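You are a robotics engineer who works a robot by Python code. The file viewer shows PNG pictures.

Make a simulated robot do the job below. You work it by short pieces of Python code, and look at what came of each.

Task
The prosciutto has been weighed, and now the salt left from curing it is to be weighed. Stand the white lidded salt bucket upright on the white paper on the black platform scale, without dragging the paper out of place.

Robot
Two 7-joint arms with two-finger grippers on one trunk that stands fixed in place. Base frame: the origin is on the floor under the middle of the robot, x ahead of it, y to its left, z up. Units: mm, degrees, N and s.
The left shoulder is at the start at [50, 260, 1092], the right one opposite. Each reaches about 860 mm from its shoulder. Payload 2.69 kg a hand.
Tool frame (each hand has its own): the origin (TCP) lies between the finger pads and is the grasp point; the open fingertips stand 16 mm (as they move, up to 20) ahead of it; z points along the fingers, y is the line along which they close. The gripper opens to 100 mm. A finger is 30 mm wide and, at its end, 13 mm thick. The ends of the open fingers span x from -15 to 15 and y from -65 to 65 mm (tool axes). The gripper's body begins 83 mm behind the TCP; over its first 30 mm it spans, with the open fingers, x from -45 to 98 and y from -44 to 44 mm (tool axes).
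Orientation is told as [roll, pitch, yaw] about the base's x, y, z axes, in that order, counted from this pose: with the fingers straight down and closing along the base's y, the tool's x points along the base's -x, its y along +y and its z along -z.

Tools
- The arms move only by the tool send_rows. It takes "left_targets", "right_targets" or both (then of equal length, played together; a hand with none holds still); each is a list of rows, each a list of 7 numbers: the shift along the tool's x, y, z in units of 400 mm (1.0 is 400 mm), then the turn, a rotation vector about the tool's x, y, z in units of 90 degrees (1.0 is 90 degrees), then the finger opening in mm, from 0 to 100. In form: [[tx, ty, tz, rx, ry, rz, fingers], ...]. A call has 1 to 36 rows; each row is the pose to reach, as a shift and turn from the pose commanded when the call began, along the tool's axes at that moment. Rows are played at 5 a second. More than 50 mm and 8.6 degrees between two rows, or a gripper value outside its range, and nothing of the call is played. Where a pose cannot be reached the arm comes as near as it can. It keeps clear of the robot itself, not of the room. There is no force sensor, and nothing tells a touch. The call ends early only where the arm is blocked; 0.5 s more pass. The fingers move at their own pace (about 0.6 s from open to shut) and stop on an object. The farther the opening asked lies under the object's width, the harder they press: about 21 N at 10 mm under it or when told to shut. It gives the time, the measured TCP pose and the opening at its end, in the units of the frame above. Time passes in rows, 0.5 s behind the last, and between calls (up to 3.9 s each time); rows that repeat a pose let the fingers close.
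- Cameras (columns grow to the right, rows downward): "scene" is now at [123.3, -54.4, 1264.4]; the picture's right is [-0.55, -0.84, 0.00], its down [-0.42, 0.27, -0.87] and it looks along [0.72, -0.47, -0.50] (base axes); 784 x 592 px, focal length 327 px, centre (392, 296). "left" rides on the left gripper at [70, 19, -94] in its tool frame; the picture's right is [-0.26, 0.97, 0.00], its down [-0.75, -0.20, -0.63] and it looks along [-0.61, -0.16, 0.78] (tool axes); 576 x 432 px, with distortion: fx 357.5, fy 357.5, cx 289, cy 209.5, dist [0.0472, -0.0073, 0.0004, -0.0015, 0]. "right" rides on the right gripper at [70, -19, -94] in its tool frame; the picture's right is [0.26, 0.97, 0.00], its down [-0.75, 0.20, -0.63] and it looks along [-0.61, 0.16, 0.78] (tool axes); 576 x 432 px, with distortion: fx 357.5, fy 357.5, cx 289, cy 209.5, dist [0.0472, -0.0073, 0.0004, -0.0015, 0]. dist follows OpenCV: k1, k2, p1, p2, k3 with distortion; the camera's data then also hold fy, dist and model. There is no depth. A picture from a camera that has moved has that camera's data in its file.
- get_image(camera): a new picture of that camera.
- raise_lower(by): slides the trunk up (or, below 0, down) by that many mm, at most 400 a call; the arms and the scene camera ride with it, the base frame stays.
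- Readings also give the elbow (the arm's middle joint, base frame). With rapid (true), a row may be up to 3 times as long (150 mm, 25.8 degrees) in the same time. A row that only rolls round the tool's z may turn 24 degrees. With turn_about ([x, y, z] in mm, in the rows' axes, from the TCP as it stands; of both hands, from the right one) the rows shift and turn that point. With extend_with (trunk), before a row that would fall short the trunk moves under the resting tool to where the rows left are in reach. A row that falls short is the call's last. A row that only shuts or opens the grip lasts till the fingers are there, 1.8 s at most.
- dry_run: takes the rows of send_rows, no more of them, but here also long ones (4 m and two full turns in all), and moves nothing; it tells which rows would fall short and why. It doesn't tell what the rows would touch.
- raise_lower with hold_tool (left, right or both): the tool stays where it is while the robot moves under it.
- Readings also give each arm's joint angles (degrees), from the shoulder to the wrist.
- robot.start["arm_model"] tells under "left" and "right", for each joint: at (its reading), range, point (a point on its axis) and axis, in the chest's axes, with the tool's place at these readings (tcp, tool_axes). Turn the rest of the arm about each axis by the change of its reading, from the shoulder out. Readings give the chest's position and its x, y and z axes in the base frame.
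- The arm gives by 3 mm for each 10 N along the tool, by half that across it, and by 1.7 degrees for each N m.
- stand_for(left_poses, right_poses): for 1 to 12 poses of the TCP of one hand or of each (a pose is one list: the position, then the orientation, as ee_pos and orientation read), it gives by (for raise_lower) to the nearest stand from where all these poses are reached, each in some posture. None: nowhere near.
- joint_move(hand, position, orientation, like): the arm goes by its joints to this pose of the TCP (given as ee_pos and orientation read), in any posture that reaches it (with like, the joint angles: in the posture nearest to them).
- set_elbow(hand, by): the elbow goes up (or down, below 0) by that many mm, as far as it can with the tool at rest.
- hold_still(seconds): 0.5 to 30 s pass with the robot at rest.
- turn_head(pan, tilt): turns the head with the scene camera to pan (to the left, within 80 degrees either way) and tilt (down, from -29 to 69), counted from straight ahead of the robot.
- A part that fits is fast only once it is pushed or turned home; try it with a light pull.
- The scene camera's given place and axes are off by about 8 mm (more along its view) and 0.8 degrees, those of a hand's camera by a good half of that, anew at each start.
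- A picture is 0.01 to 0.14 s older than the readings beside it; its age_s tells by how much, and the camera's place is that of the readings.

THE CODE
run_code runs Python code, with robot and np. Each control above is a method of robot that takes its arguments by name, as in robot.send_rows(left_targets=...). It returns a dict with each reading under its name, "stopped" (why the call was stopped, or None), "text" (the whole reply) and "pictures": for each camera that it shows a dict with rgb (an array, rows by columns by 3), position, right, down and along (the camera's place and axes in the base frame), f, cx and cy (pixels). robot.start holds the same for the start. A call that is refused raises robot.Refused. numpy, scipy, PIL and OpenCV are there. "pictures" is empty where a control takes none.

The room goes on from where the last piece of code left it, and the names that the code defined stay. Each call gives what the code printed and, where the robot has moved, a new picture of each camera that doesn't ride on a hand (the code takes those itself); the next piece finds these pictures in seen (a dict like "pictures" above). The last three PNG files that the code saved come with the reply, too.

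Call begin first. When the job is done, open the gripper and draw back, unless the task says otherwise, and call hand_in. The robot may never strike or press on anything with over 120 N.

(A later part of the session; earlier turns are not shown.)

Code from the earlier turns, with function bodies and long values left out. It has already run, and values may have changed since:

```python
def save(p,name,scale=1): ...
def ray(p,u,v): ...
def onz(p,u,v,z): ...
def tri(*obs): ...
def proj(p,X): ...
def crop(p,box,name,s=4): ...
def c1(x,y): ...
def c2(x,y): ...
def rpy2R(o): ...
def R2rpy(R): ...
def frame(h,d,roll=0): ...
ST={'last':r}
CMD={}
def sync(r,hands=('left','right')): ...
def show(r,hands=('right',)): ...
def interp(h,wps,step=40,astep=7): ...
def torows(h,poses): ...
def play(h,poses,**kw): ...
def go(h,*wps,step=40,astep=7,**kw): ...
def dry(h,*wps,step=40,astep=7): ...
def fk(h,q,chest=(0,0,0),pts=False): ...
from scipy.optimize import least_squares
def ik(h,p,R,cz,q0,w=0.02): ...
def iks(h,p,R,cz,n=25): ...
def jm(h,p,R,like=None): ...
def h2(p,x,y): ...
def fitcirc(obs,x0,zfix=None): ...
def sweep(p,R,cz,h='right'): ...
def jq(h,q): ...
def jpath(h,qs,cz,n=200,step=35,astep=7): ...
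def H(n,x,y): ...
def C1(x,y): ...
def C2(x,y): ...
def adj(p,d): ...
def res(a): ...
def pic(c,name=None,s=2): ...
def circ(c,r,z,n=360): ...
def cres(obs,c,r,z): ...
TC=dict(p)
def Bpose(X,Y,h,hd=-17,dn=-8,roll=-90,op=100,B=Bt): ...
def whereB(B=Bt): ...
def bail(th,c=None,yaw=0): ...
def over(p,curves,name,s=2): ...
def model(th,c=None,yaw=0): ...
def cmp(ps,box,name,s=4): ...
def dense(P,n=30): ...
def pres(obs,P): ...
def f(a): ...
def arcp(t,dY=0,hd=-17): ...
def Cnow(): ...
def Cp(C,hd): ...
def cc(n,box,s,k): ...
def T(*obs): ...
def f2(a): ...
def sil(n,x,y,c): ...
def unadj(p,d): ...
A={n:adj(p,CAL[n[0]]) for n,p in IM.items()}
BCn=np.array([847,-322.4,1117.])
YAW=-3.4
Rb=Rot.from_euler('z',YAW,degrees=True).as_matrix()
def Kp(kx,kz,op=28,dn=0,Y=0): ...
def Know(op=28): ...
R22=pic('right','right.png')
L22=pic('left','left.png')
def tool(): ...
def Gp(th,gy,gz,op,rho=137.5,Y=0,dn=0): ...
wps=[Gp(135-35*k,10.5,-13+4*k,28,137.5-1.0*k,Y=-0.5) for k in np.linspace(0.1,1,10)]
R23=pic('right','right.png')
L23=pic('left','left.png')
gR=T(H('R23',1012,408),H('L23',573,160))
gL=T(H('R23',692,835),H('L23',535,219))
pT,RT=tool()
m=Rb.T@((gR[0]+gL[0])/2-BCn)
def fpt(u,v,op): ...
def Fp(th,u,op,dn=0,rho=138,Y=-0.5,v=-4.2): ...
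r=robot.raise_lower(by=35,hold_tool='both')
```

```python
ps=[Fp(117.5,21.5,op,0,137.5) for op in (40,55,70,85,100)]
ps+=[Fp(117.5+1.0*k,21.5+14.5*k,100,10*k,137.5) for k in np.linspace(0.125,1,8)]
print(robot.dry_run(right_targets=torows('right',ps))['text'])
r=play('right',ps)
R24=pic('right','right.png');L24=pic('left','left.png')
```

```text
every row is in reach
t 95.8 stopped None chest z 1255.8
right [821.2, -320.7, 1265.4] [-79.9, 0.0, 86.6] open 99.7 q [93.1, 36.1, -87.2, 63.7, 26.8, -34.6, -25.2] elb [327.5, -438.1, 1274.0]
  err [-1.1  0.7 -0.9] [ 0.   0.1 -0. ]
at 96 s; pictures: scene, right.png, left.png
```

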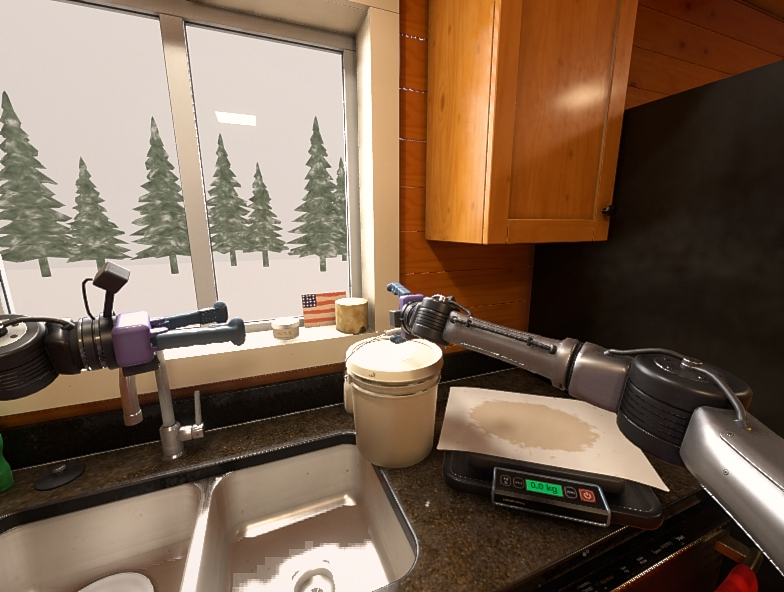

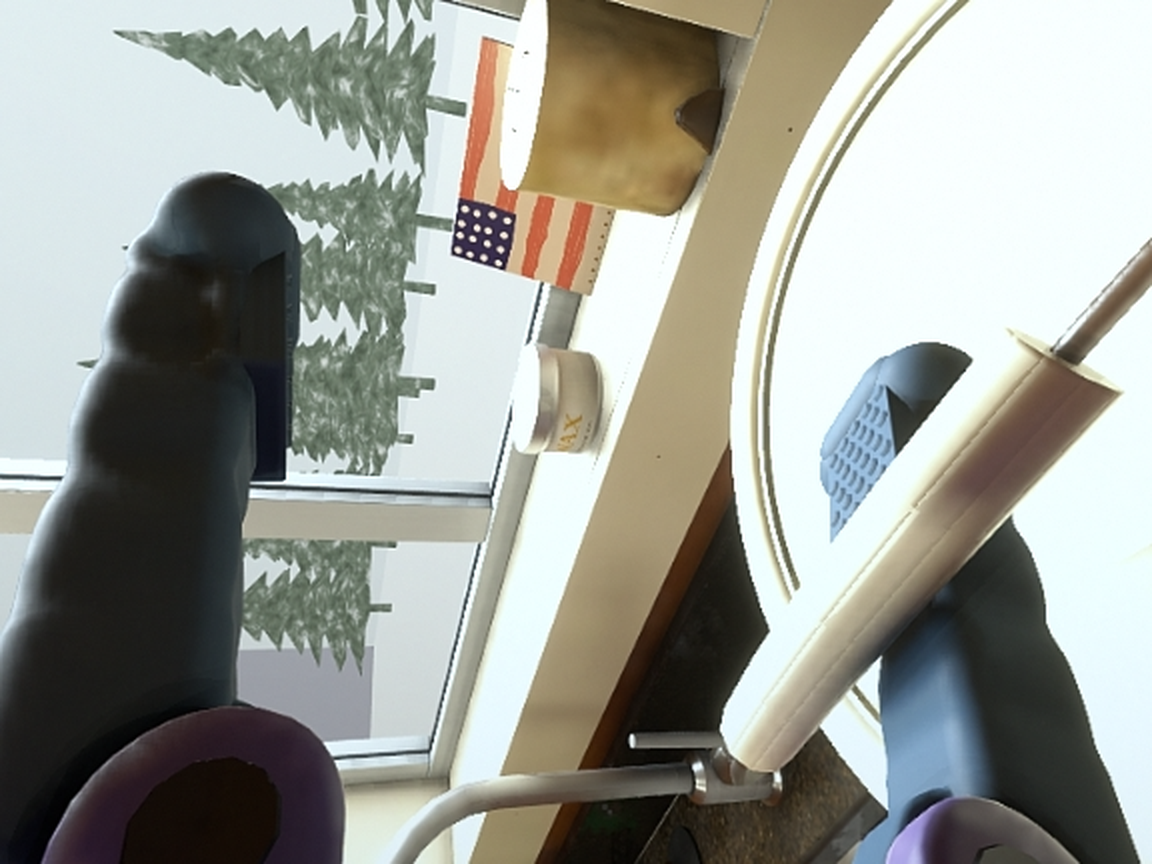

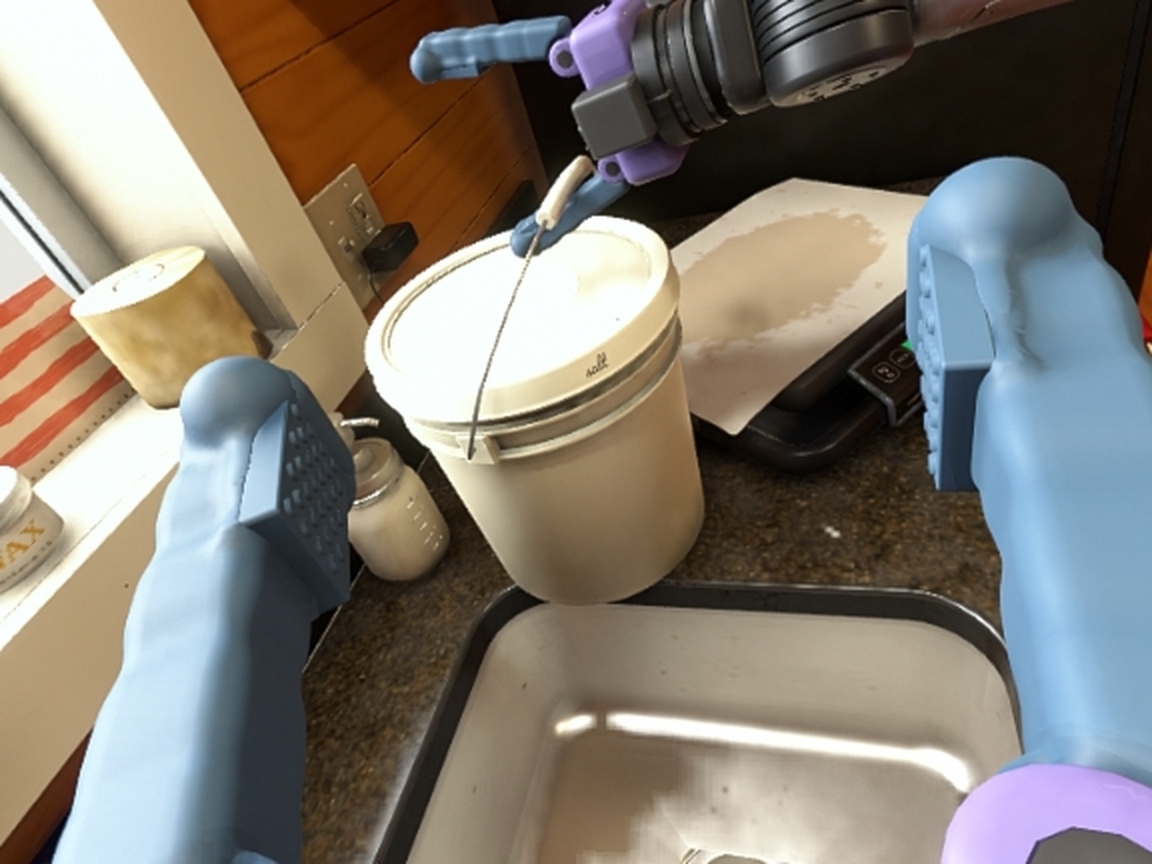

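```python
def meas(R,L,a,b,c,d):
    gR=tri(h2(R,*a),h2(L,*b));gL=tri(h2(R,*c),h2(L,*d));print(gR,gL)
    pT,RT=tool();g=(gR[0]+gL[0])/2
    print('tool',(RT.T@(g-pT)).round(1));m=Rb.T@(g-BCn);print('rho',np.hypot(m[0],m[2]).round(1),'th',np.degrees(np.arctan2(m[2],m[0])).round(1),'Y',m[1].round(1))
meas(R24,L24,(1066,358),(586,162),(750,755),(544,222))
print(fpt(36,-4.2,100))
BCn=BCn+[-1,0,0]
ps=[Fp(118.5-15.5*k,36,100,10-2*k,137.5-0.5*k) for k in np.linspace(0.125,1,8)]
ps2=[Fp(103-12*k,36,100,8-3*k,137) for k in np.linspace(0.125,1,8)]
print(robot.dry_run(right_targets=torows('right',ps+ps2))['text'])
r=play('right',ps)
R25=pic('right','right.png');L25=pic('left','left.png')
```

```text
(array([ 777.6, -360.9, 1234.7]), [0.3, 0.3]) (array([ 782.6, -276.6, 1233.6]), [0.7, 0.7])
tool [  0.5  38.  -35. ]
rho 135.0 th 119.8 Y -0.3
[  0.          35.15992298 -35.35441948]
every row is in reach
t 97.8 stopped None chest z 1255.8
right [853.9, -323.1, 1281.9] [-81.9, 0.0, 86.8] open 99.7 q [94.0, 29.5, -87.4, 50.0, 29.8, -27.7, -29.6] elb [345.3, -404.4, 1276.8]
  err [-1.1  0.3  1.5] [0.  0.1 0.2]
at 98 s; pictures: scene, right.png, left.png
```

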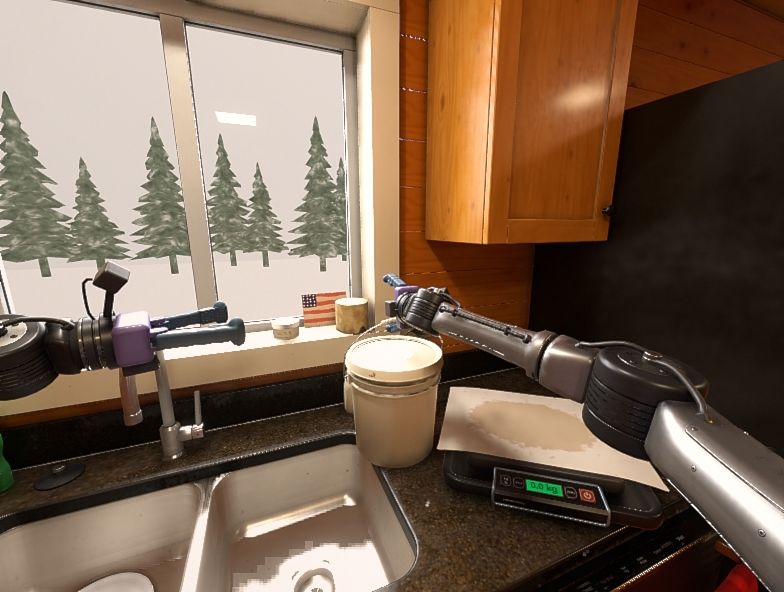

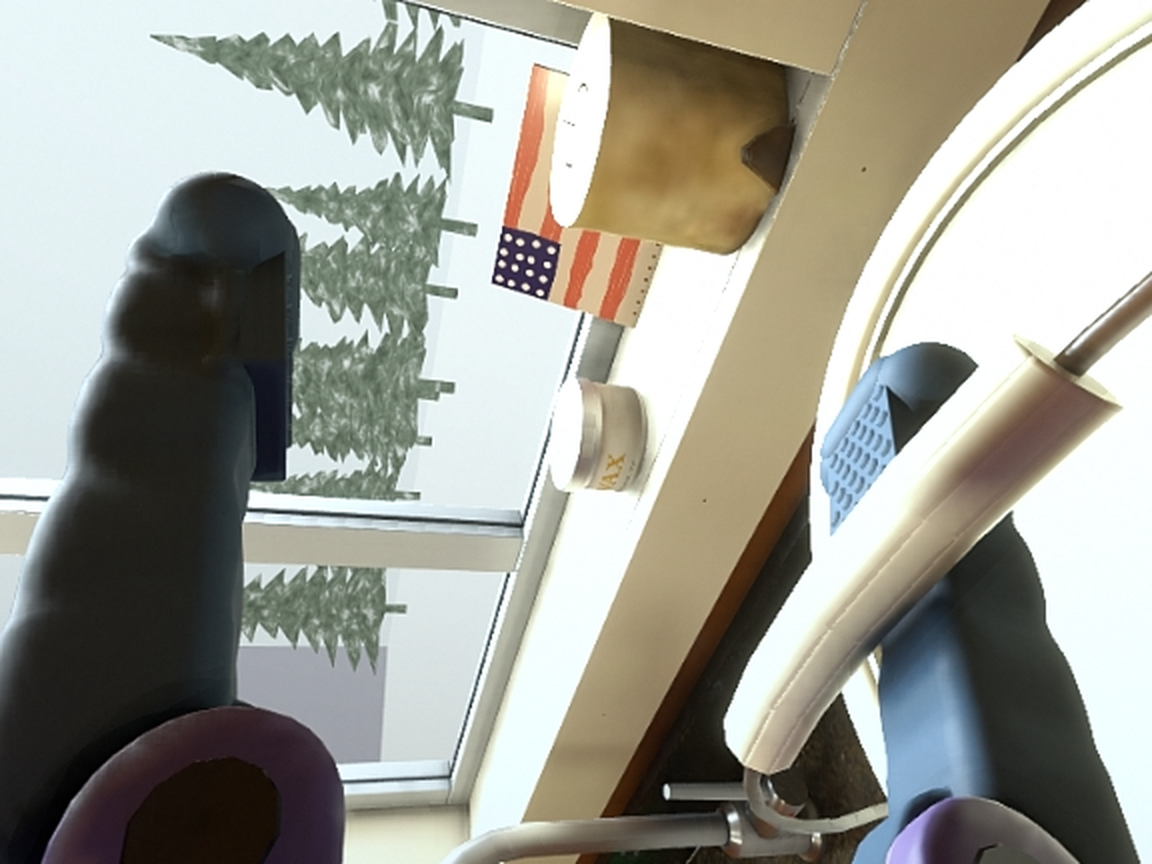

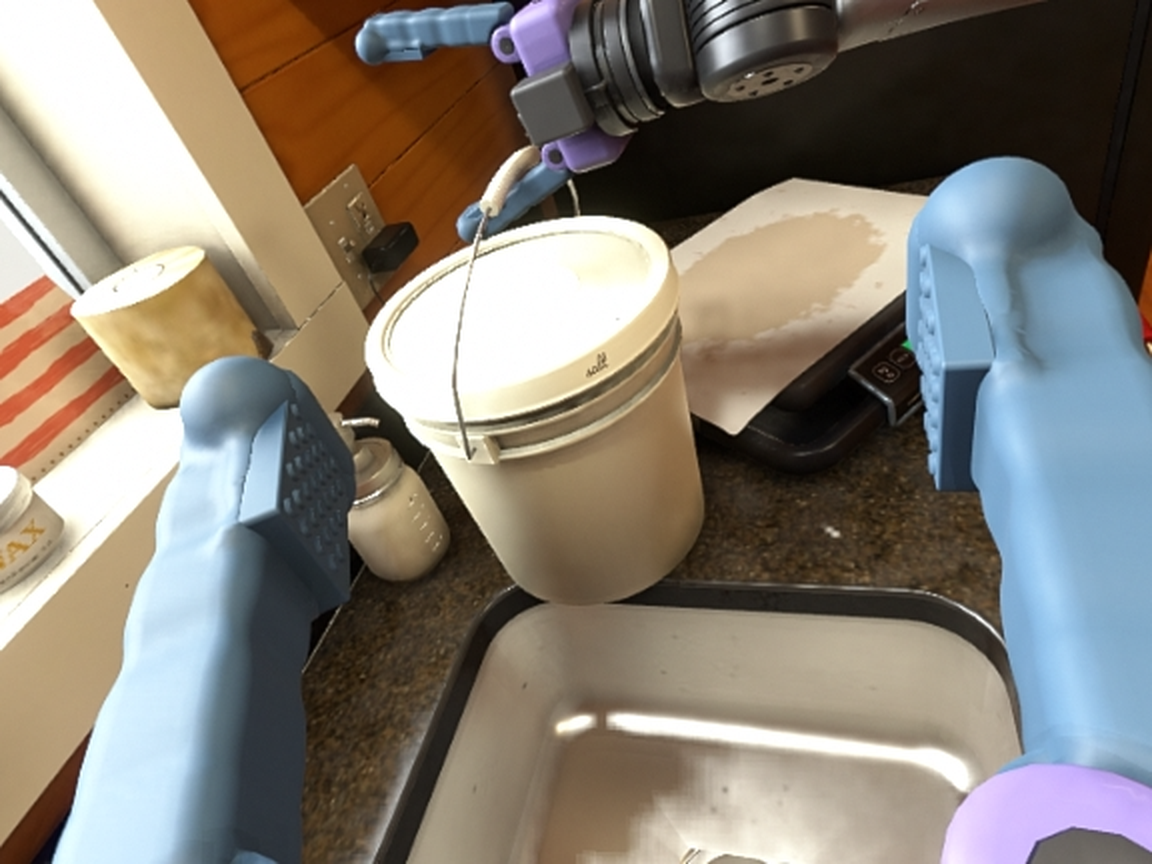

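```python
r=play('right',ps2)
R26=pic('right','right.png');L26=pic('left','left.png')
```

```text
t 99.9 stopped None chest z 1255.8
right [882.6, -324.2, 1283.8] [-84.6, 0.1, 86.3] open 99.7 q [93.5, 22.1, -87.1, 35.4, 29.8, -19.9, -31.5] elb [363.1, -363.1, 1277.5]
  err [ 0.8  0.8 -2.1] [-0.1  0.4 -0.3]
at 100 s; pictures: scene, right.png, left.png
```

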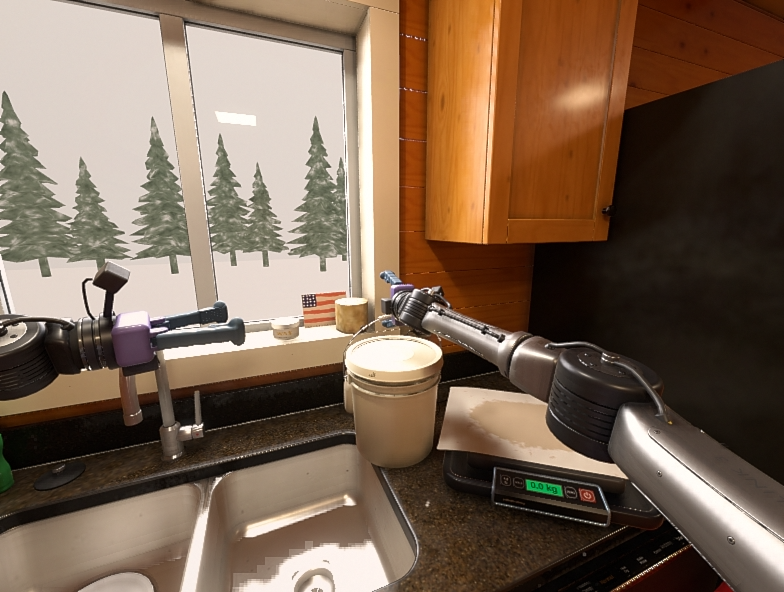

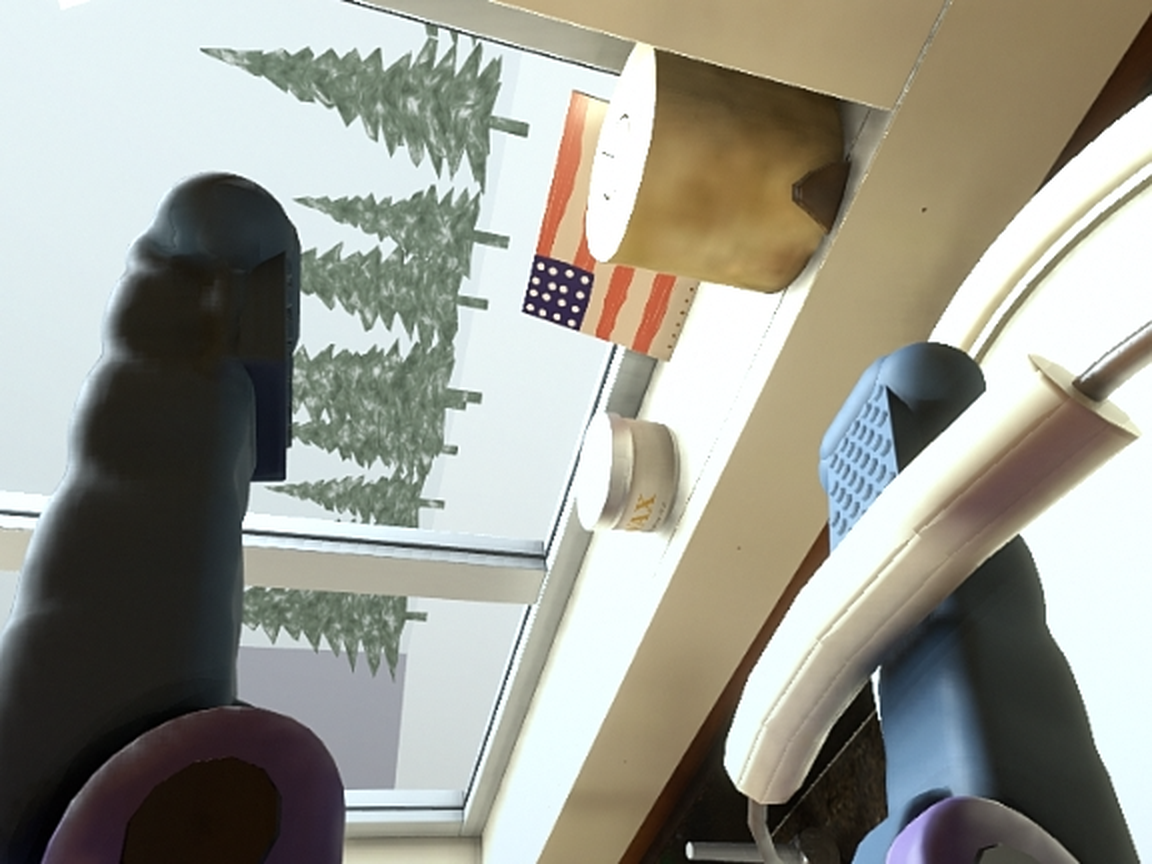

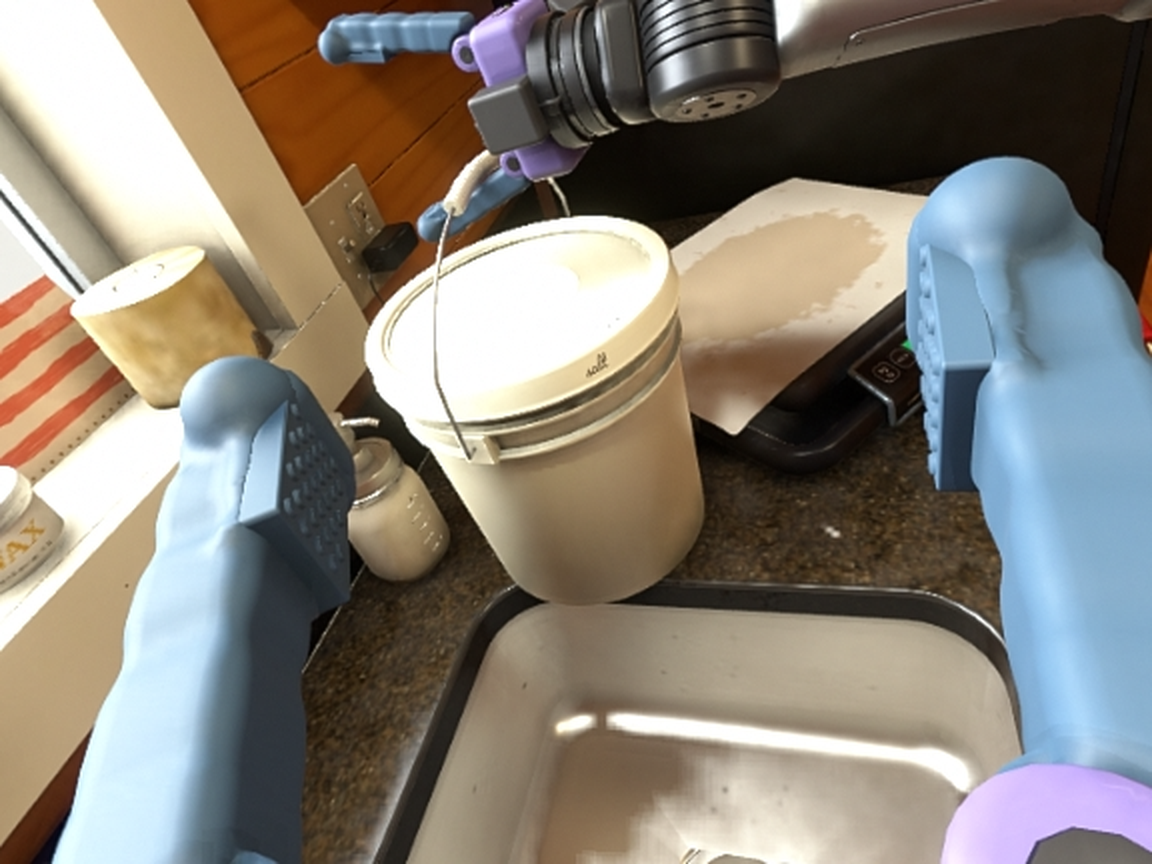

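```python
p,R,_=CMD['right']
ps=[(p+[0,0,1.0+0.3*i],R,op) for i,op in enumerate((95,90,85,80,75,70,65,60))]
r=play('right',ps)
R27=pic('right','right.png');L27=pic('left','left.png')
```

```text
t 103.4 stopped None chest z 1255.8
right [881.1, -325.3, 1287.9] [-85.2, 0.1, 86.3] open 59.9 q [93.4, 22.2, -86.7, 35.4, 28.6, -19.6, -30.7] elb [363.4, -363.8, 1277.8]
  err [-0.7 -0.3 -1.1] [-0.1 -0.2 -0.3]
at 103 s; pictures: scene, right.png, left.png
```

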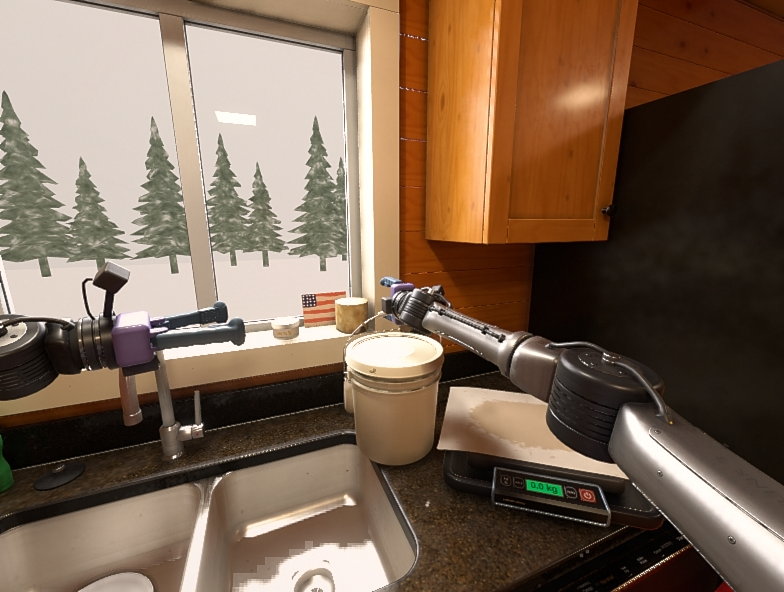

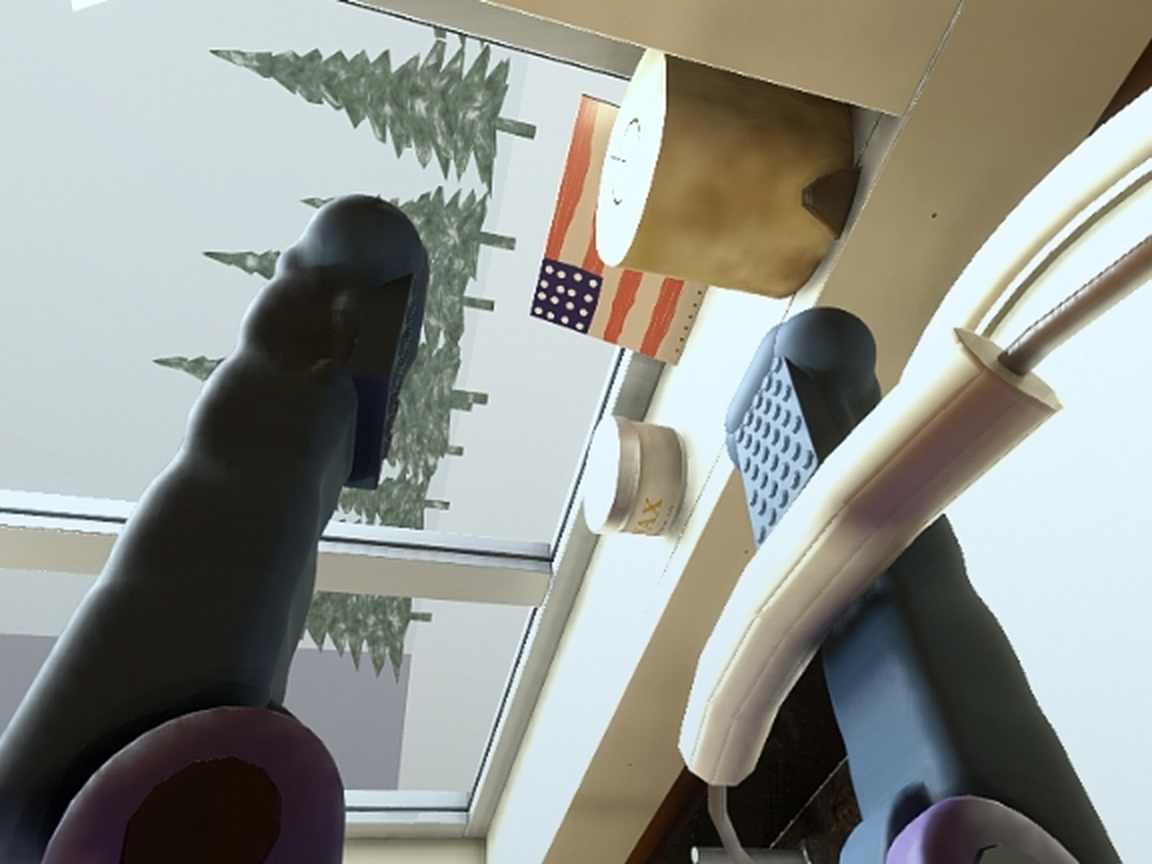

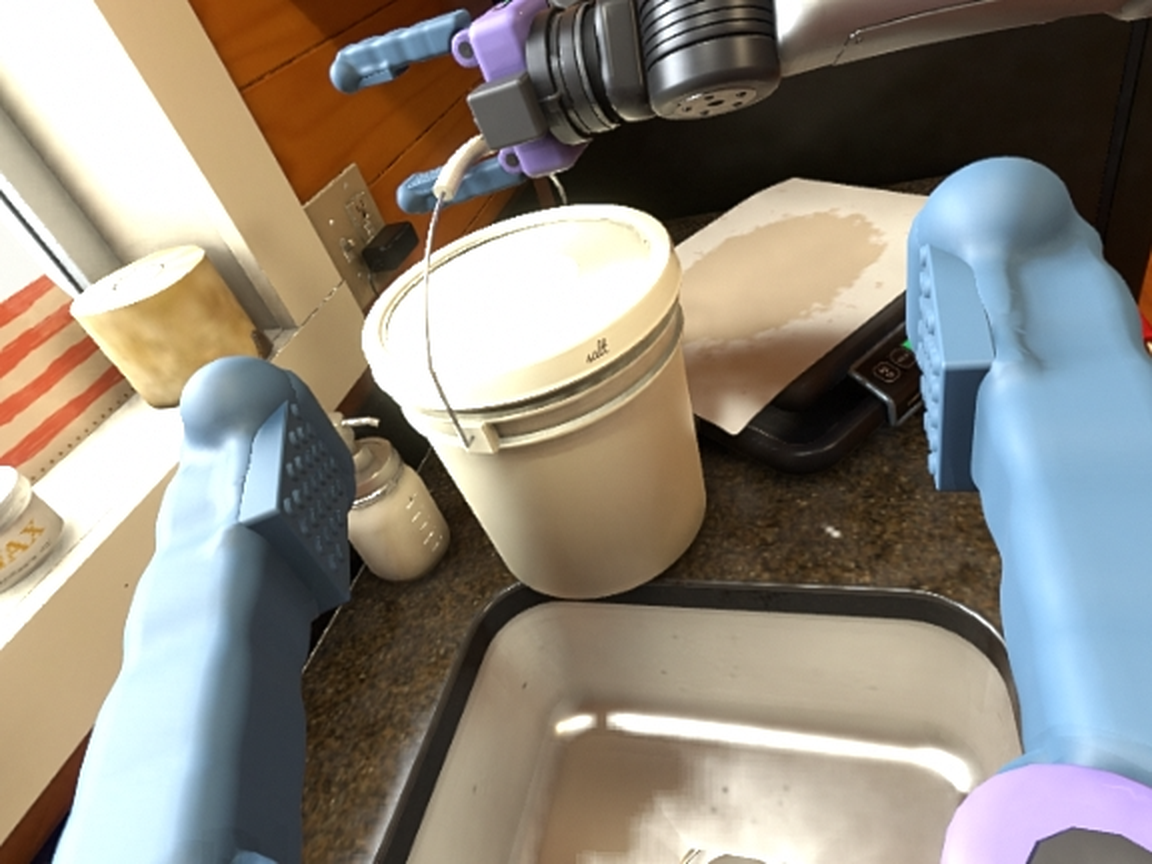

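```python
p,R,_=CMD['right']
ps=[(p+[-0.2*i,0,0],R,op) for i,op in enumerate((54,48,42,36,30,24,18,12,6,0,0))]
r=play('right',ps)
HK=fpt(31,-4.2,0);print(HK)
def hook(): return CMD['right'][0]+CMD['right'][1]@HK
def Hp(G,dn,hd=None): R=frame(YAW if hd is None else hd,dn,90);return (np.array(G)-R@HK,R,0)
def smooth(G0,G1,d0,d1,n,h0=None,h1=None):
    out=[]
    for t in np.linspace(0,1,n+1)[1:]:
        k=t**3*(10-15*t+6*t*t)
        out.append(Hp(G0+(np.array(G1)-G0)*k,d0+(d1-d0)*k,None if h0 is None else h0+(h1-h0)*k))
    return out
G0=hook();print(G0)
ps=smooth(G0,[G0[0]-3,G0[1],1345],5,5,16)
print(robot.dry_run(right_targets=torows('right',ps))['text'])
R28=pic('right','right.png');L28=pic('left','left.png')
```

```text
t 108.0 stopped None chest z 1255.8
right [879.1, -323.9, 1288.6] [-85.1, 0.0, 86.5] open 0.1 q [93.4, 22.8, -86.4, 37.0, 28.0, -20.5, -30.1] elb [357.3, -371.1, 1274.3]
  err [-0.7  1.1 -0.4] [-0.  -0.1 -0.1]
[  0.          14.77177999 -42.93898912]
[ 835.81498297 -322.41460202 1278.05073299]
every row is in reach
at 108 s; pictures: scene, right.png, left.png
```

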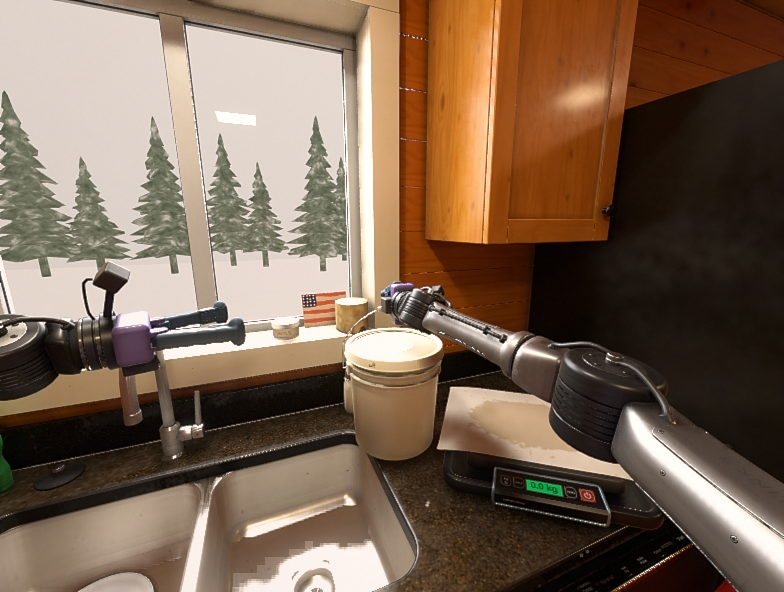

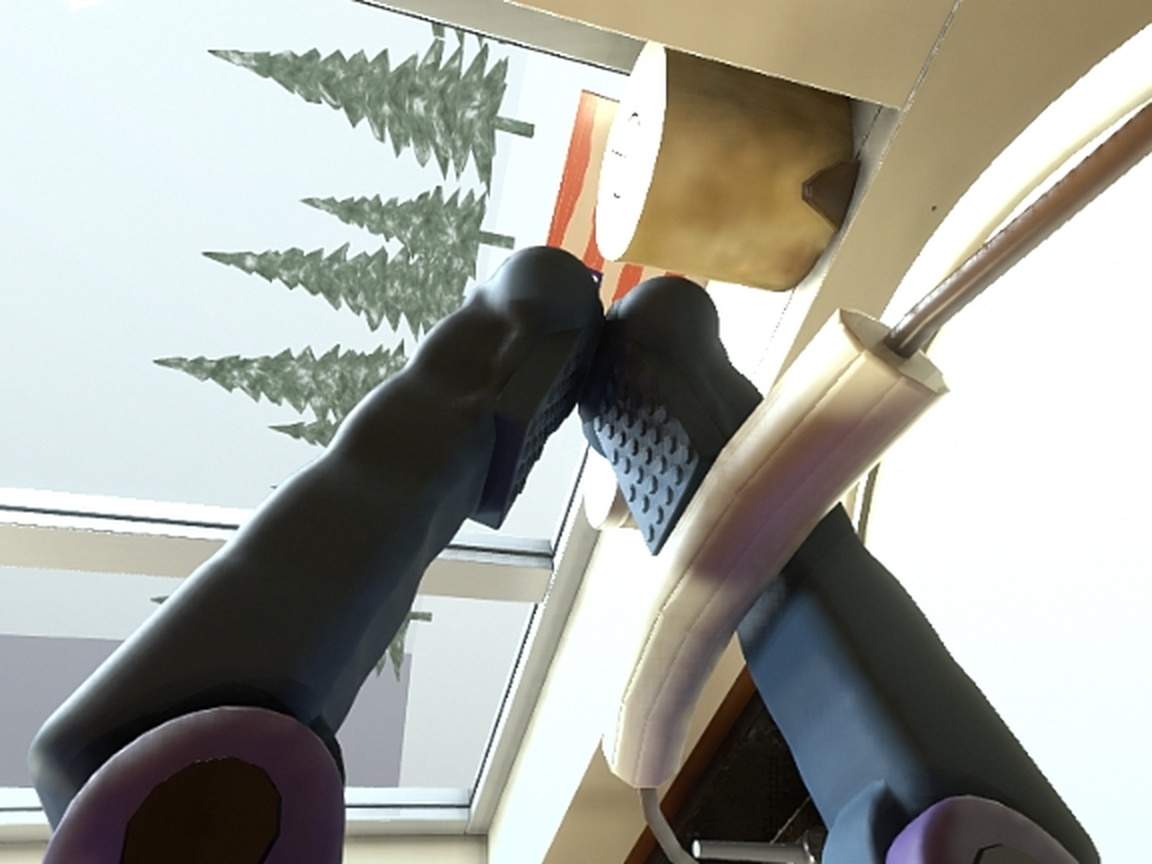

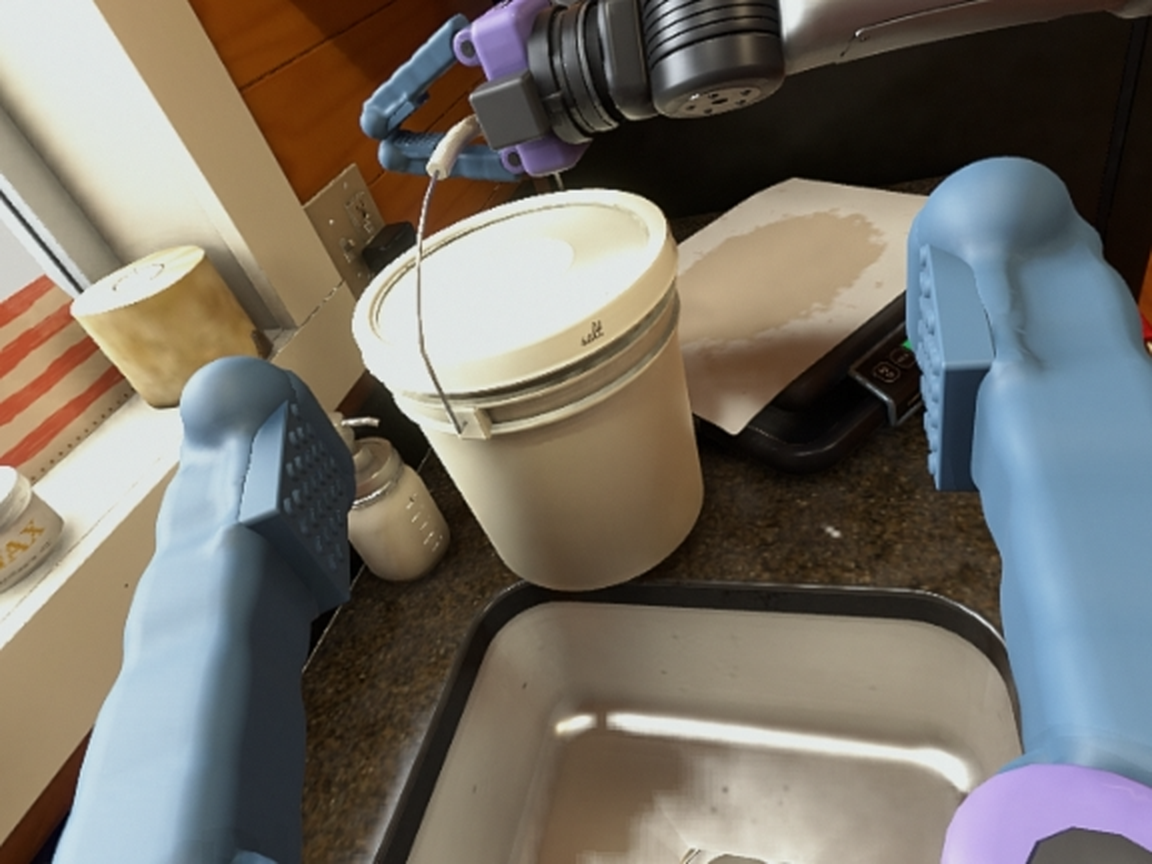

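```python
r=play('right',ps)
R29=pic('right','right.png');L29=pic('left','left.png');S29=pic('scene')
```

```text
t 111.5 stopped None chest z 1258.3
right [876.6, -324.4, 1354.7] [-85.0, 0.1, 86.5] open 0.1 q [100.4, 20.9, -90.0, 33.0, 45.1, -21.9, -43.7] elb [360.7, -357.1, 1316.8]
  err [-0.2  0.6 -1.3] [-0.1  0.  -0.1]
at 112 s; pictures: scene, right.png, left.png
```

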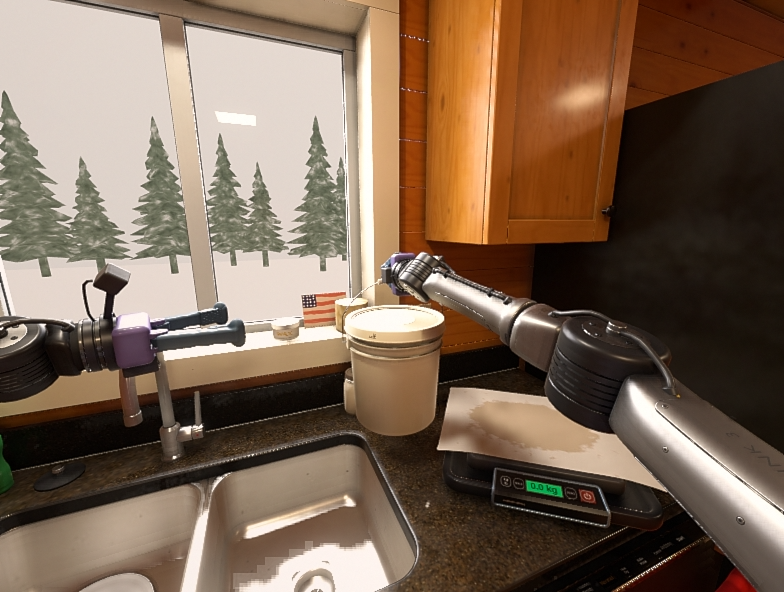

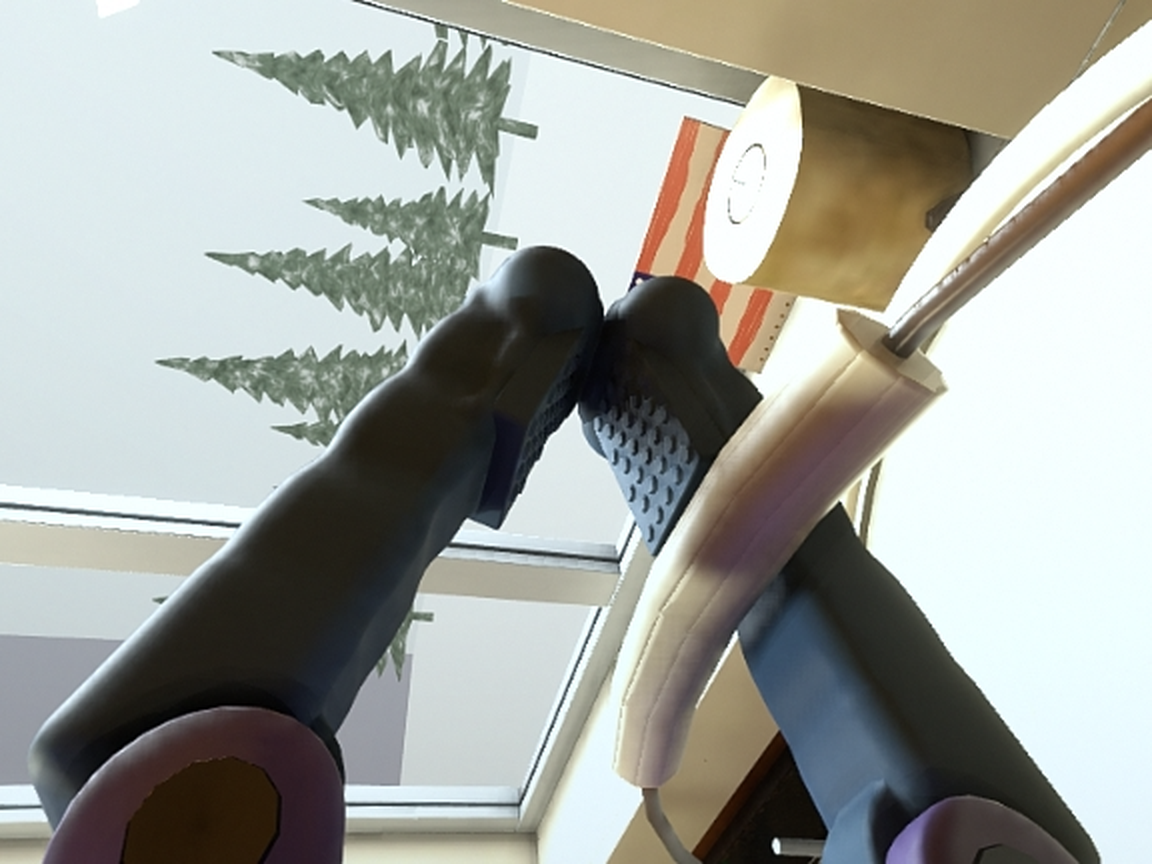

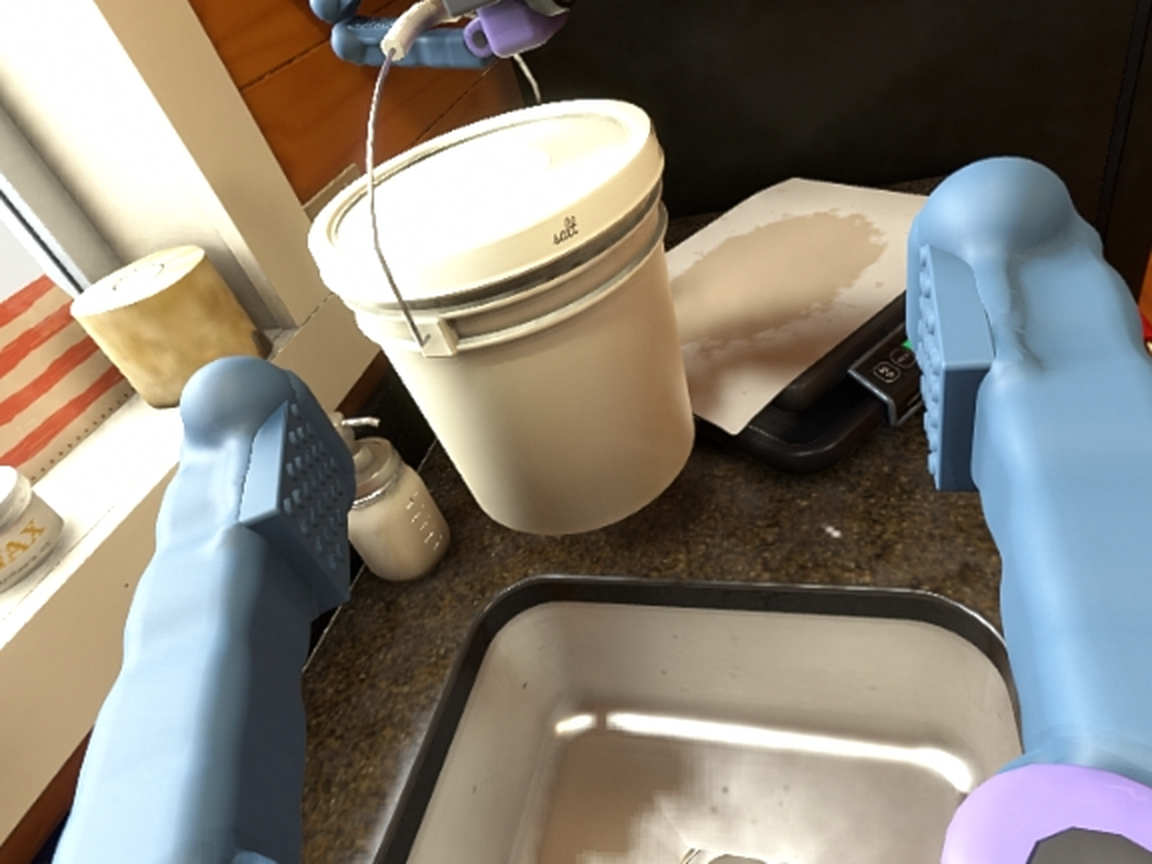

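```python
A['L29']=L29;A['S29']=S29
top=[H('L29',*a) for a in [(308,235),(340,192),(430,137),(560,100),(630,102)]]+[('S29',*a) for a in [(444.5,316),(394,306),(345,316)]]
bas=[H('L29',*a) for a in [(500,524),(555,535),(620,520),(675,480)]]+[('S29',*a) for a in [(372,432),(395,436),(420,431)]]
s=least_squares(lambda a:pres(top,circ(a[:2],114.2,a[2]+251,1500))+pres(bas,circ(a[3:5],98,a[2],1500)),[838,-323,1003,838,-323],diff_step=1e-4);print(s.x.round(1),s.fun.round(1));print(hook())
wps=[([590,-70,1170],frame(-78,-18))]
print(dry('left',*wps))
r=go('left',*wps,step=25,astep=4)
L30=pic('left','left.png')
```

```text
[ 839.4 -322.2 1005.2  838.8 -324.2] [ 0.7 -0.6  0.8  0.5  0.2  1.5 -2.   1.1  0.6 -0.5 -0.7 -0.7  1.3  0.9
  0.6]
[ 832.81498297 -322.41460202 1345.        ]
every row is in reach
t 113.6 stopped None chest z 1258.3
left [590.2, -68.5, 1166.8] [-179.7, 72.2, -77.6] open 100.0 q [48.6, 13.3, -48.5, 75.1, -33.2, 35.8, -94.7] elb [303.6, 319.6, 1053.2]
  err [ 0.2  1.5 -3.2] [ 0.2 -0.   0.1]
at 114 s; pictures: scene, left.png
```

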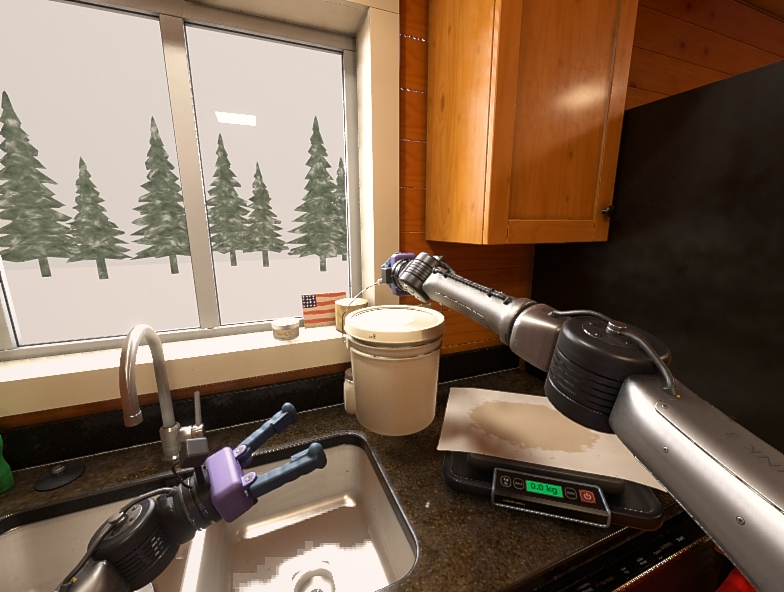

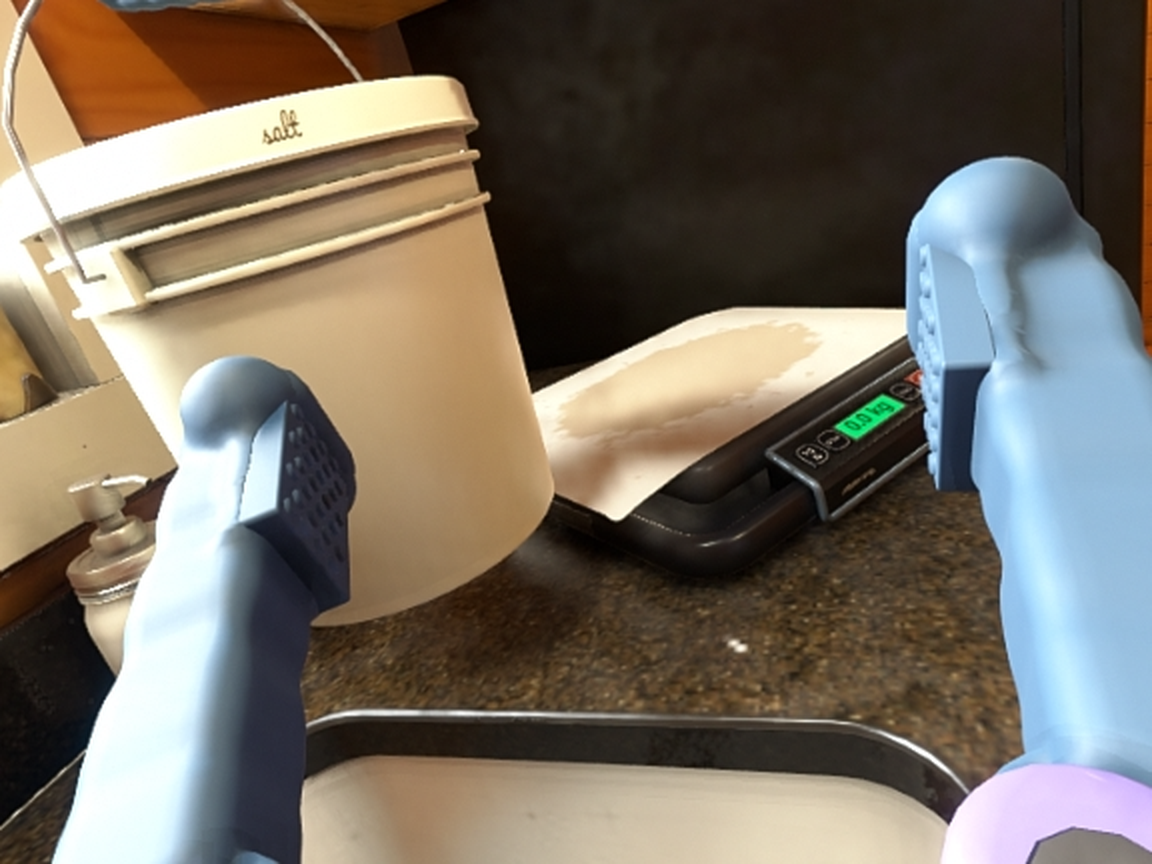

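```python
G0=hook()
ps=smooth(G0,[694,-642,1346],5,9,36,YAW,-8)
t=robot.dry_run(right_targets=torows('right',ps))['text'];print(t)
if 'every row' in t:
    r=play('right',ps)
    r=robot.hold_still(seconds=2);ST['last']=r
R31=pic('right','right.png');L31=pic('left','left.png');S31=pic('scene')
```

```text
every row is in reach
t 120.9 stopped None chest z 1257.8
right [736.2, -649.1, 1352.2] [-81.3, 0.0, 81.9] open 0.1 q [101.8, 57.3, -84.1, 44.1, 96.3, -24.9, -103.1] elb [241.0, -528.6, 1299.3]
  err [-2.1 -0.9 -1.7] [-0.  -0.3 -0.1]
at 123 s; pictures: scene, right.png, left.png
```

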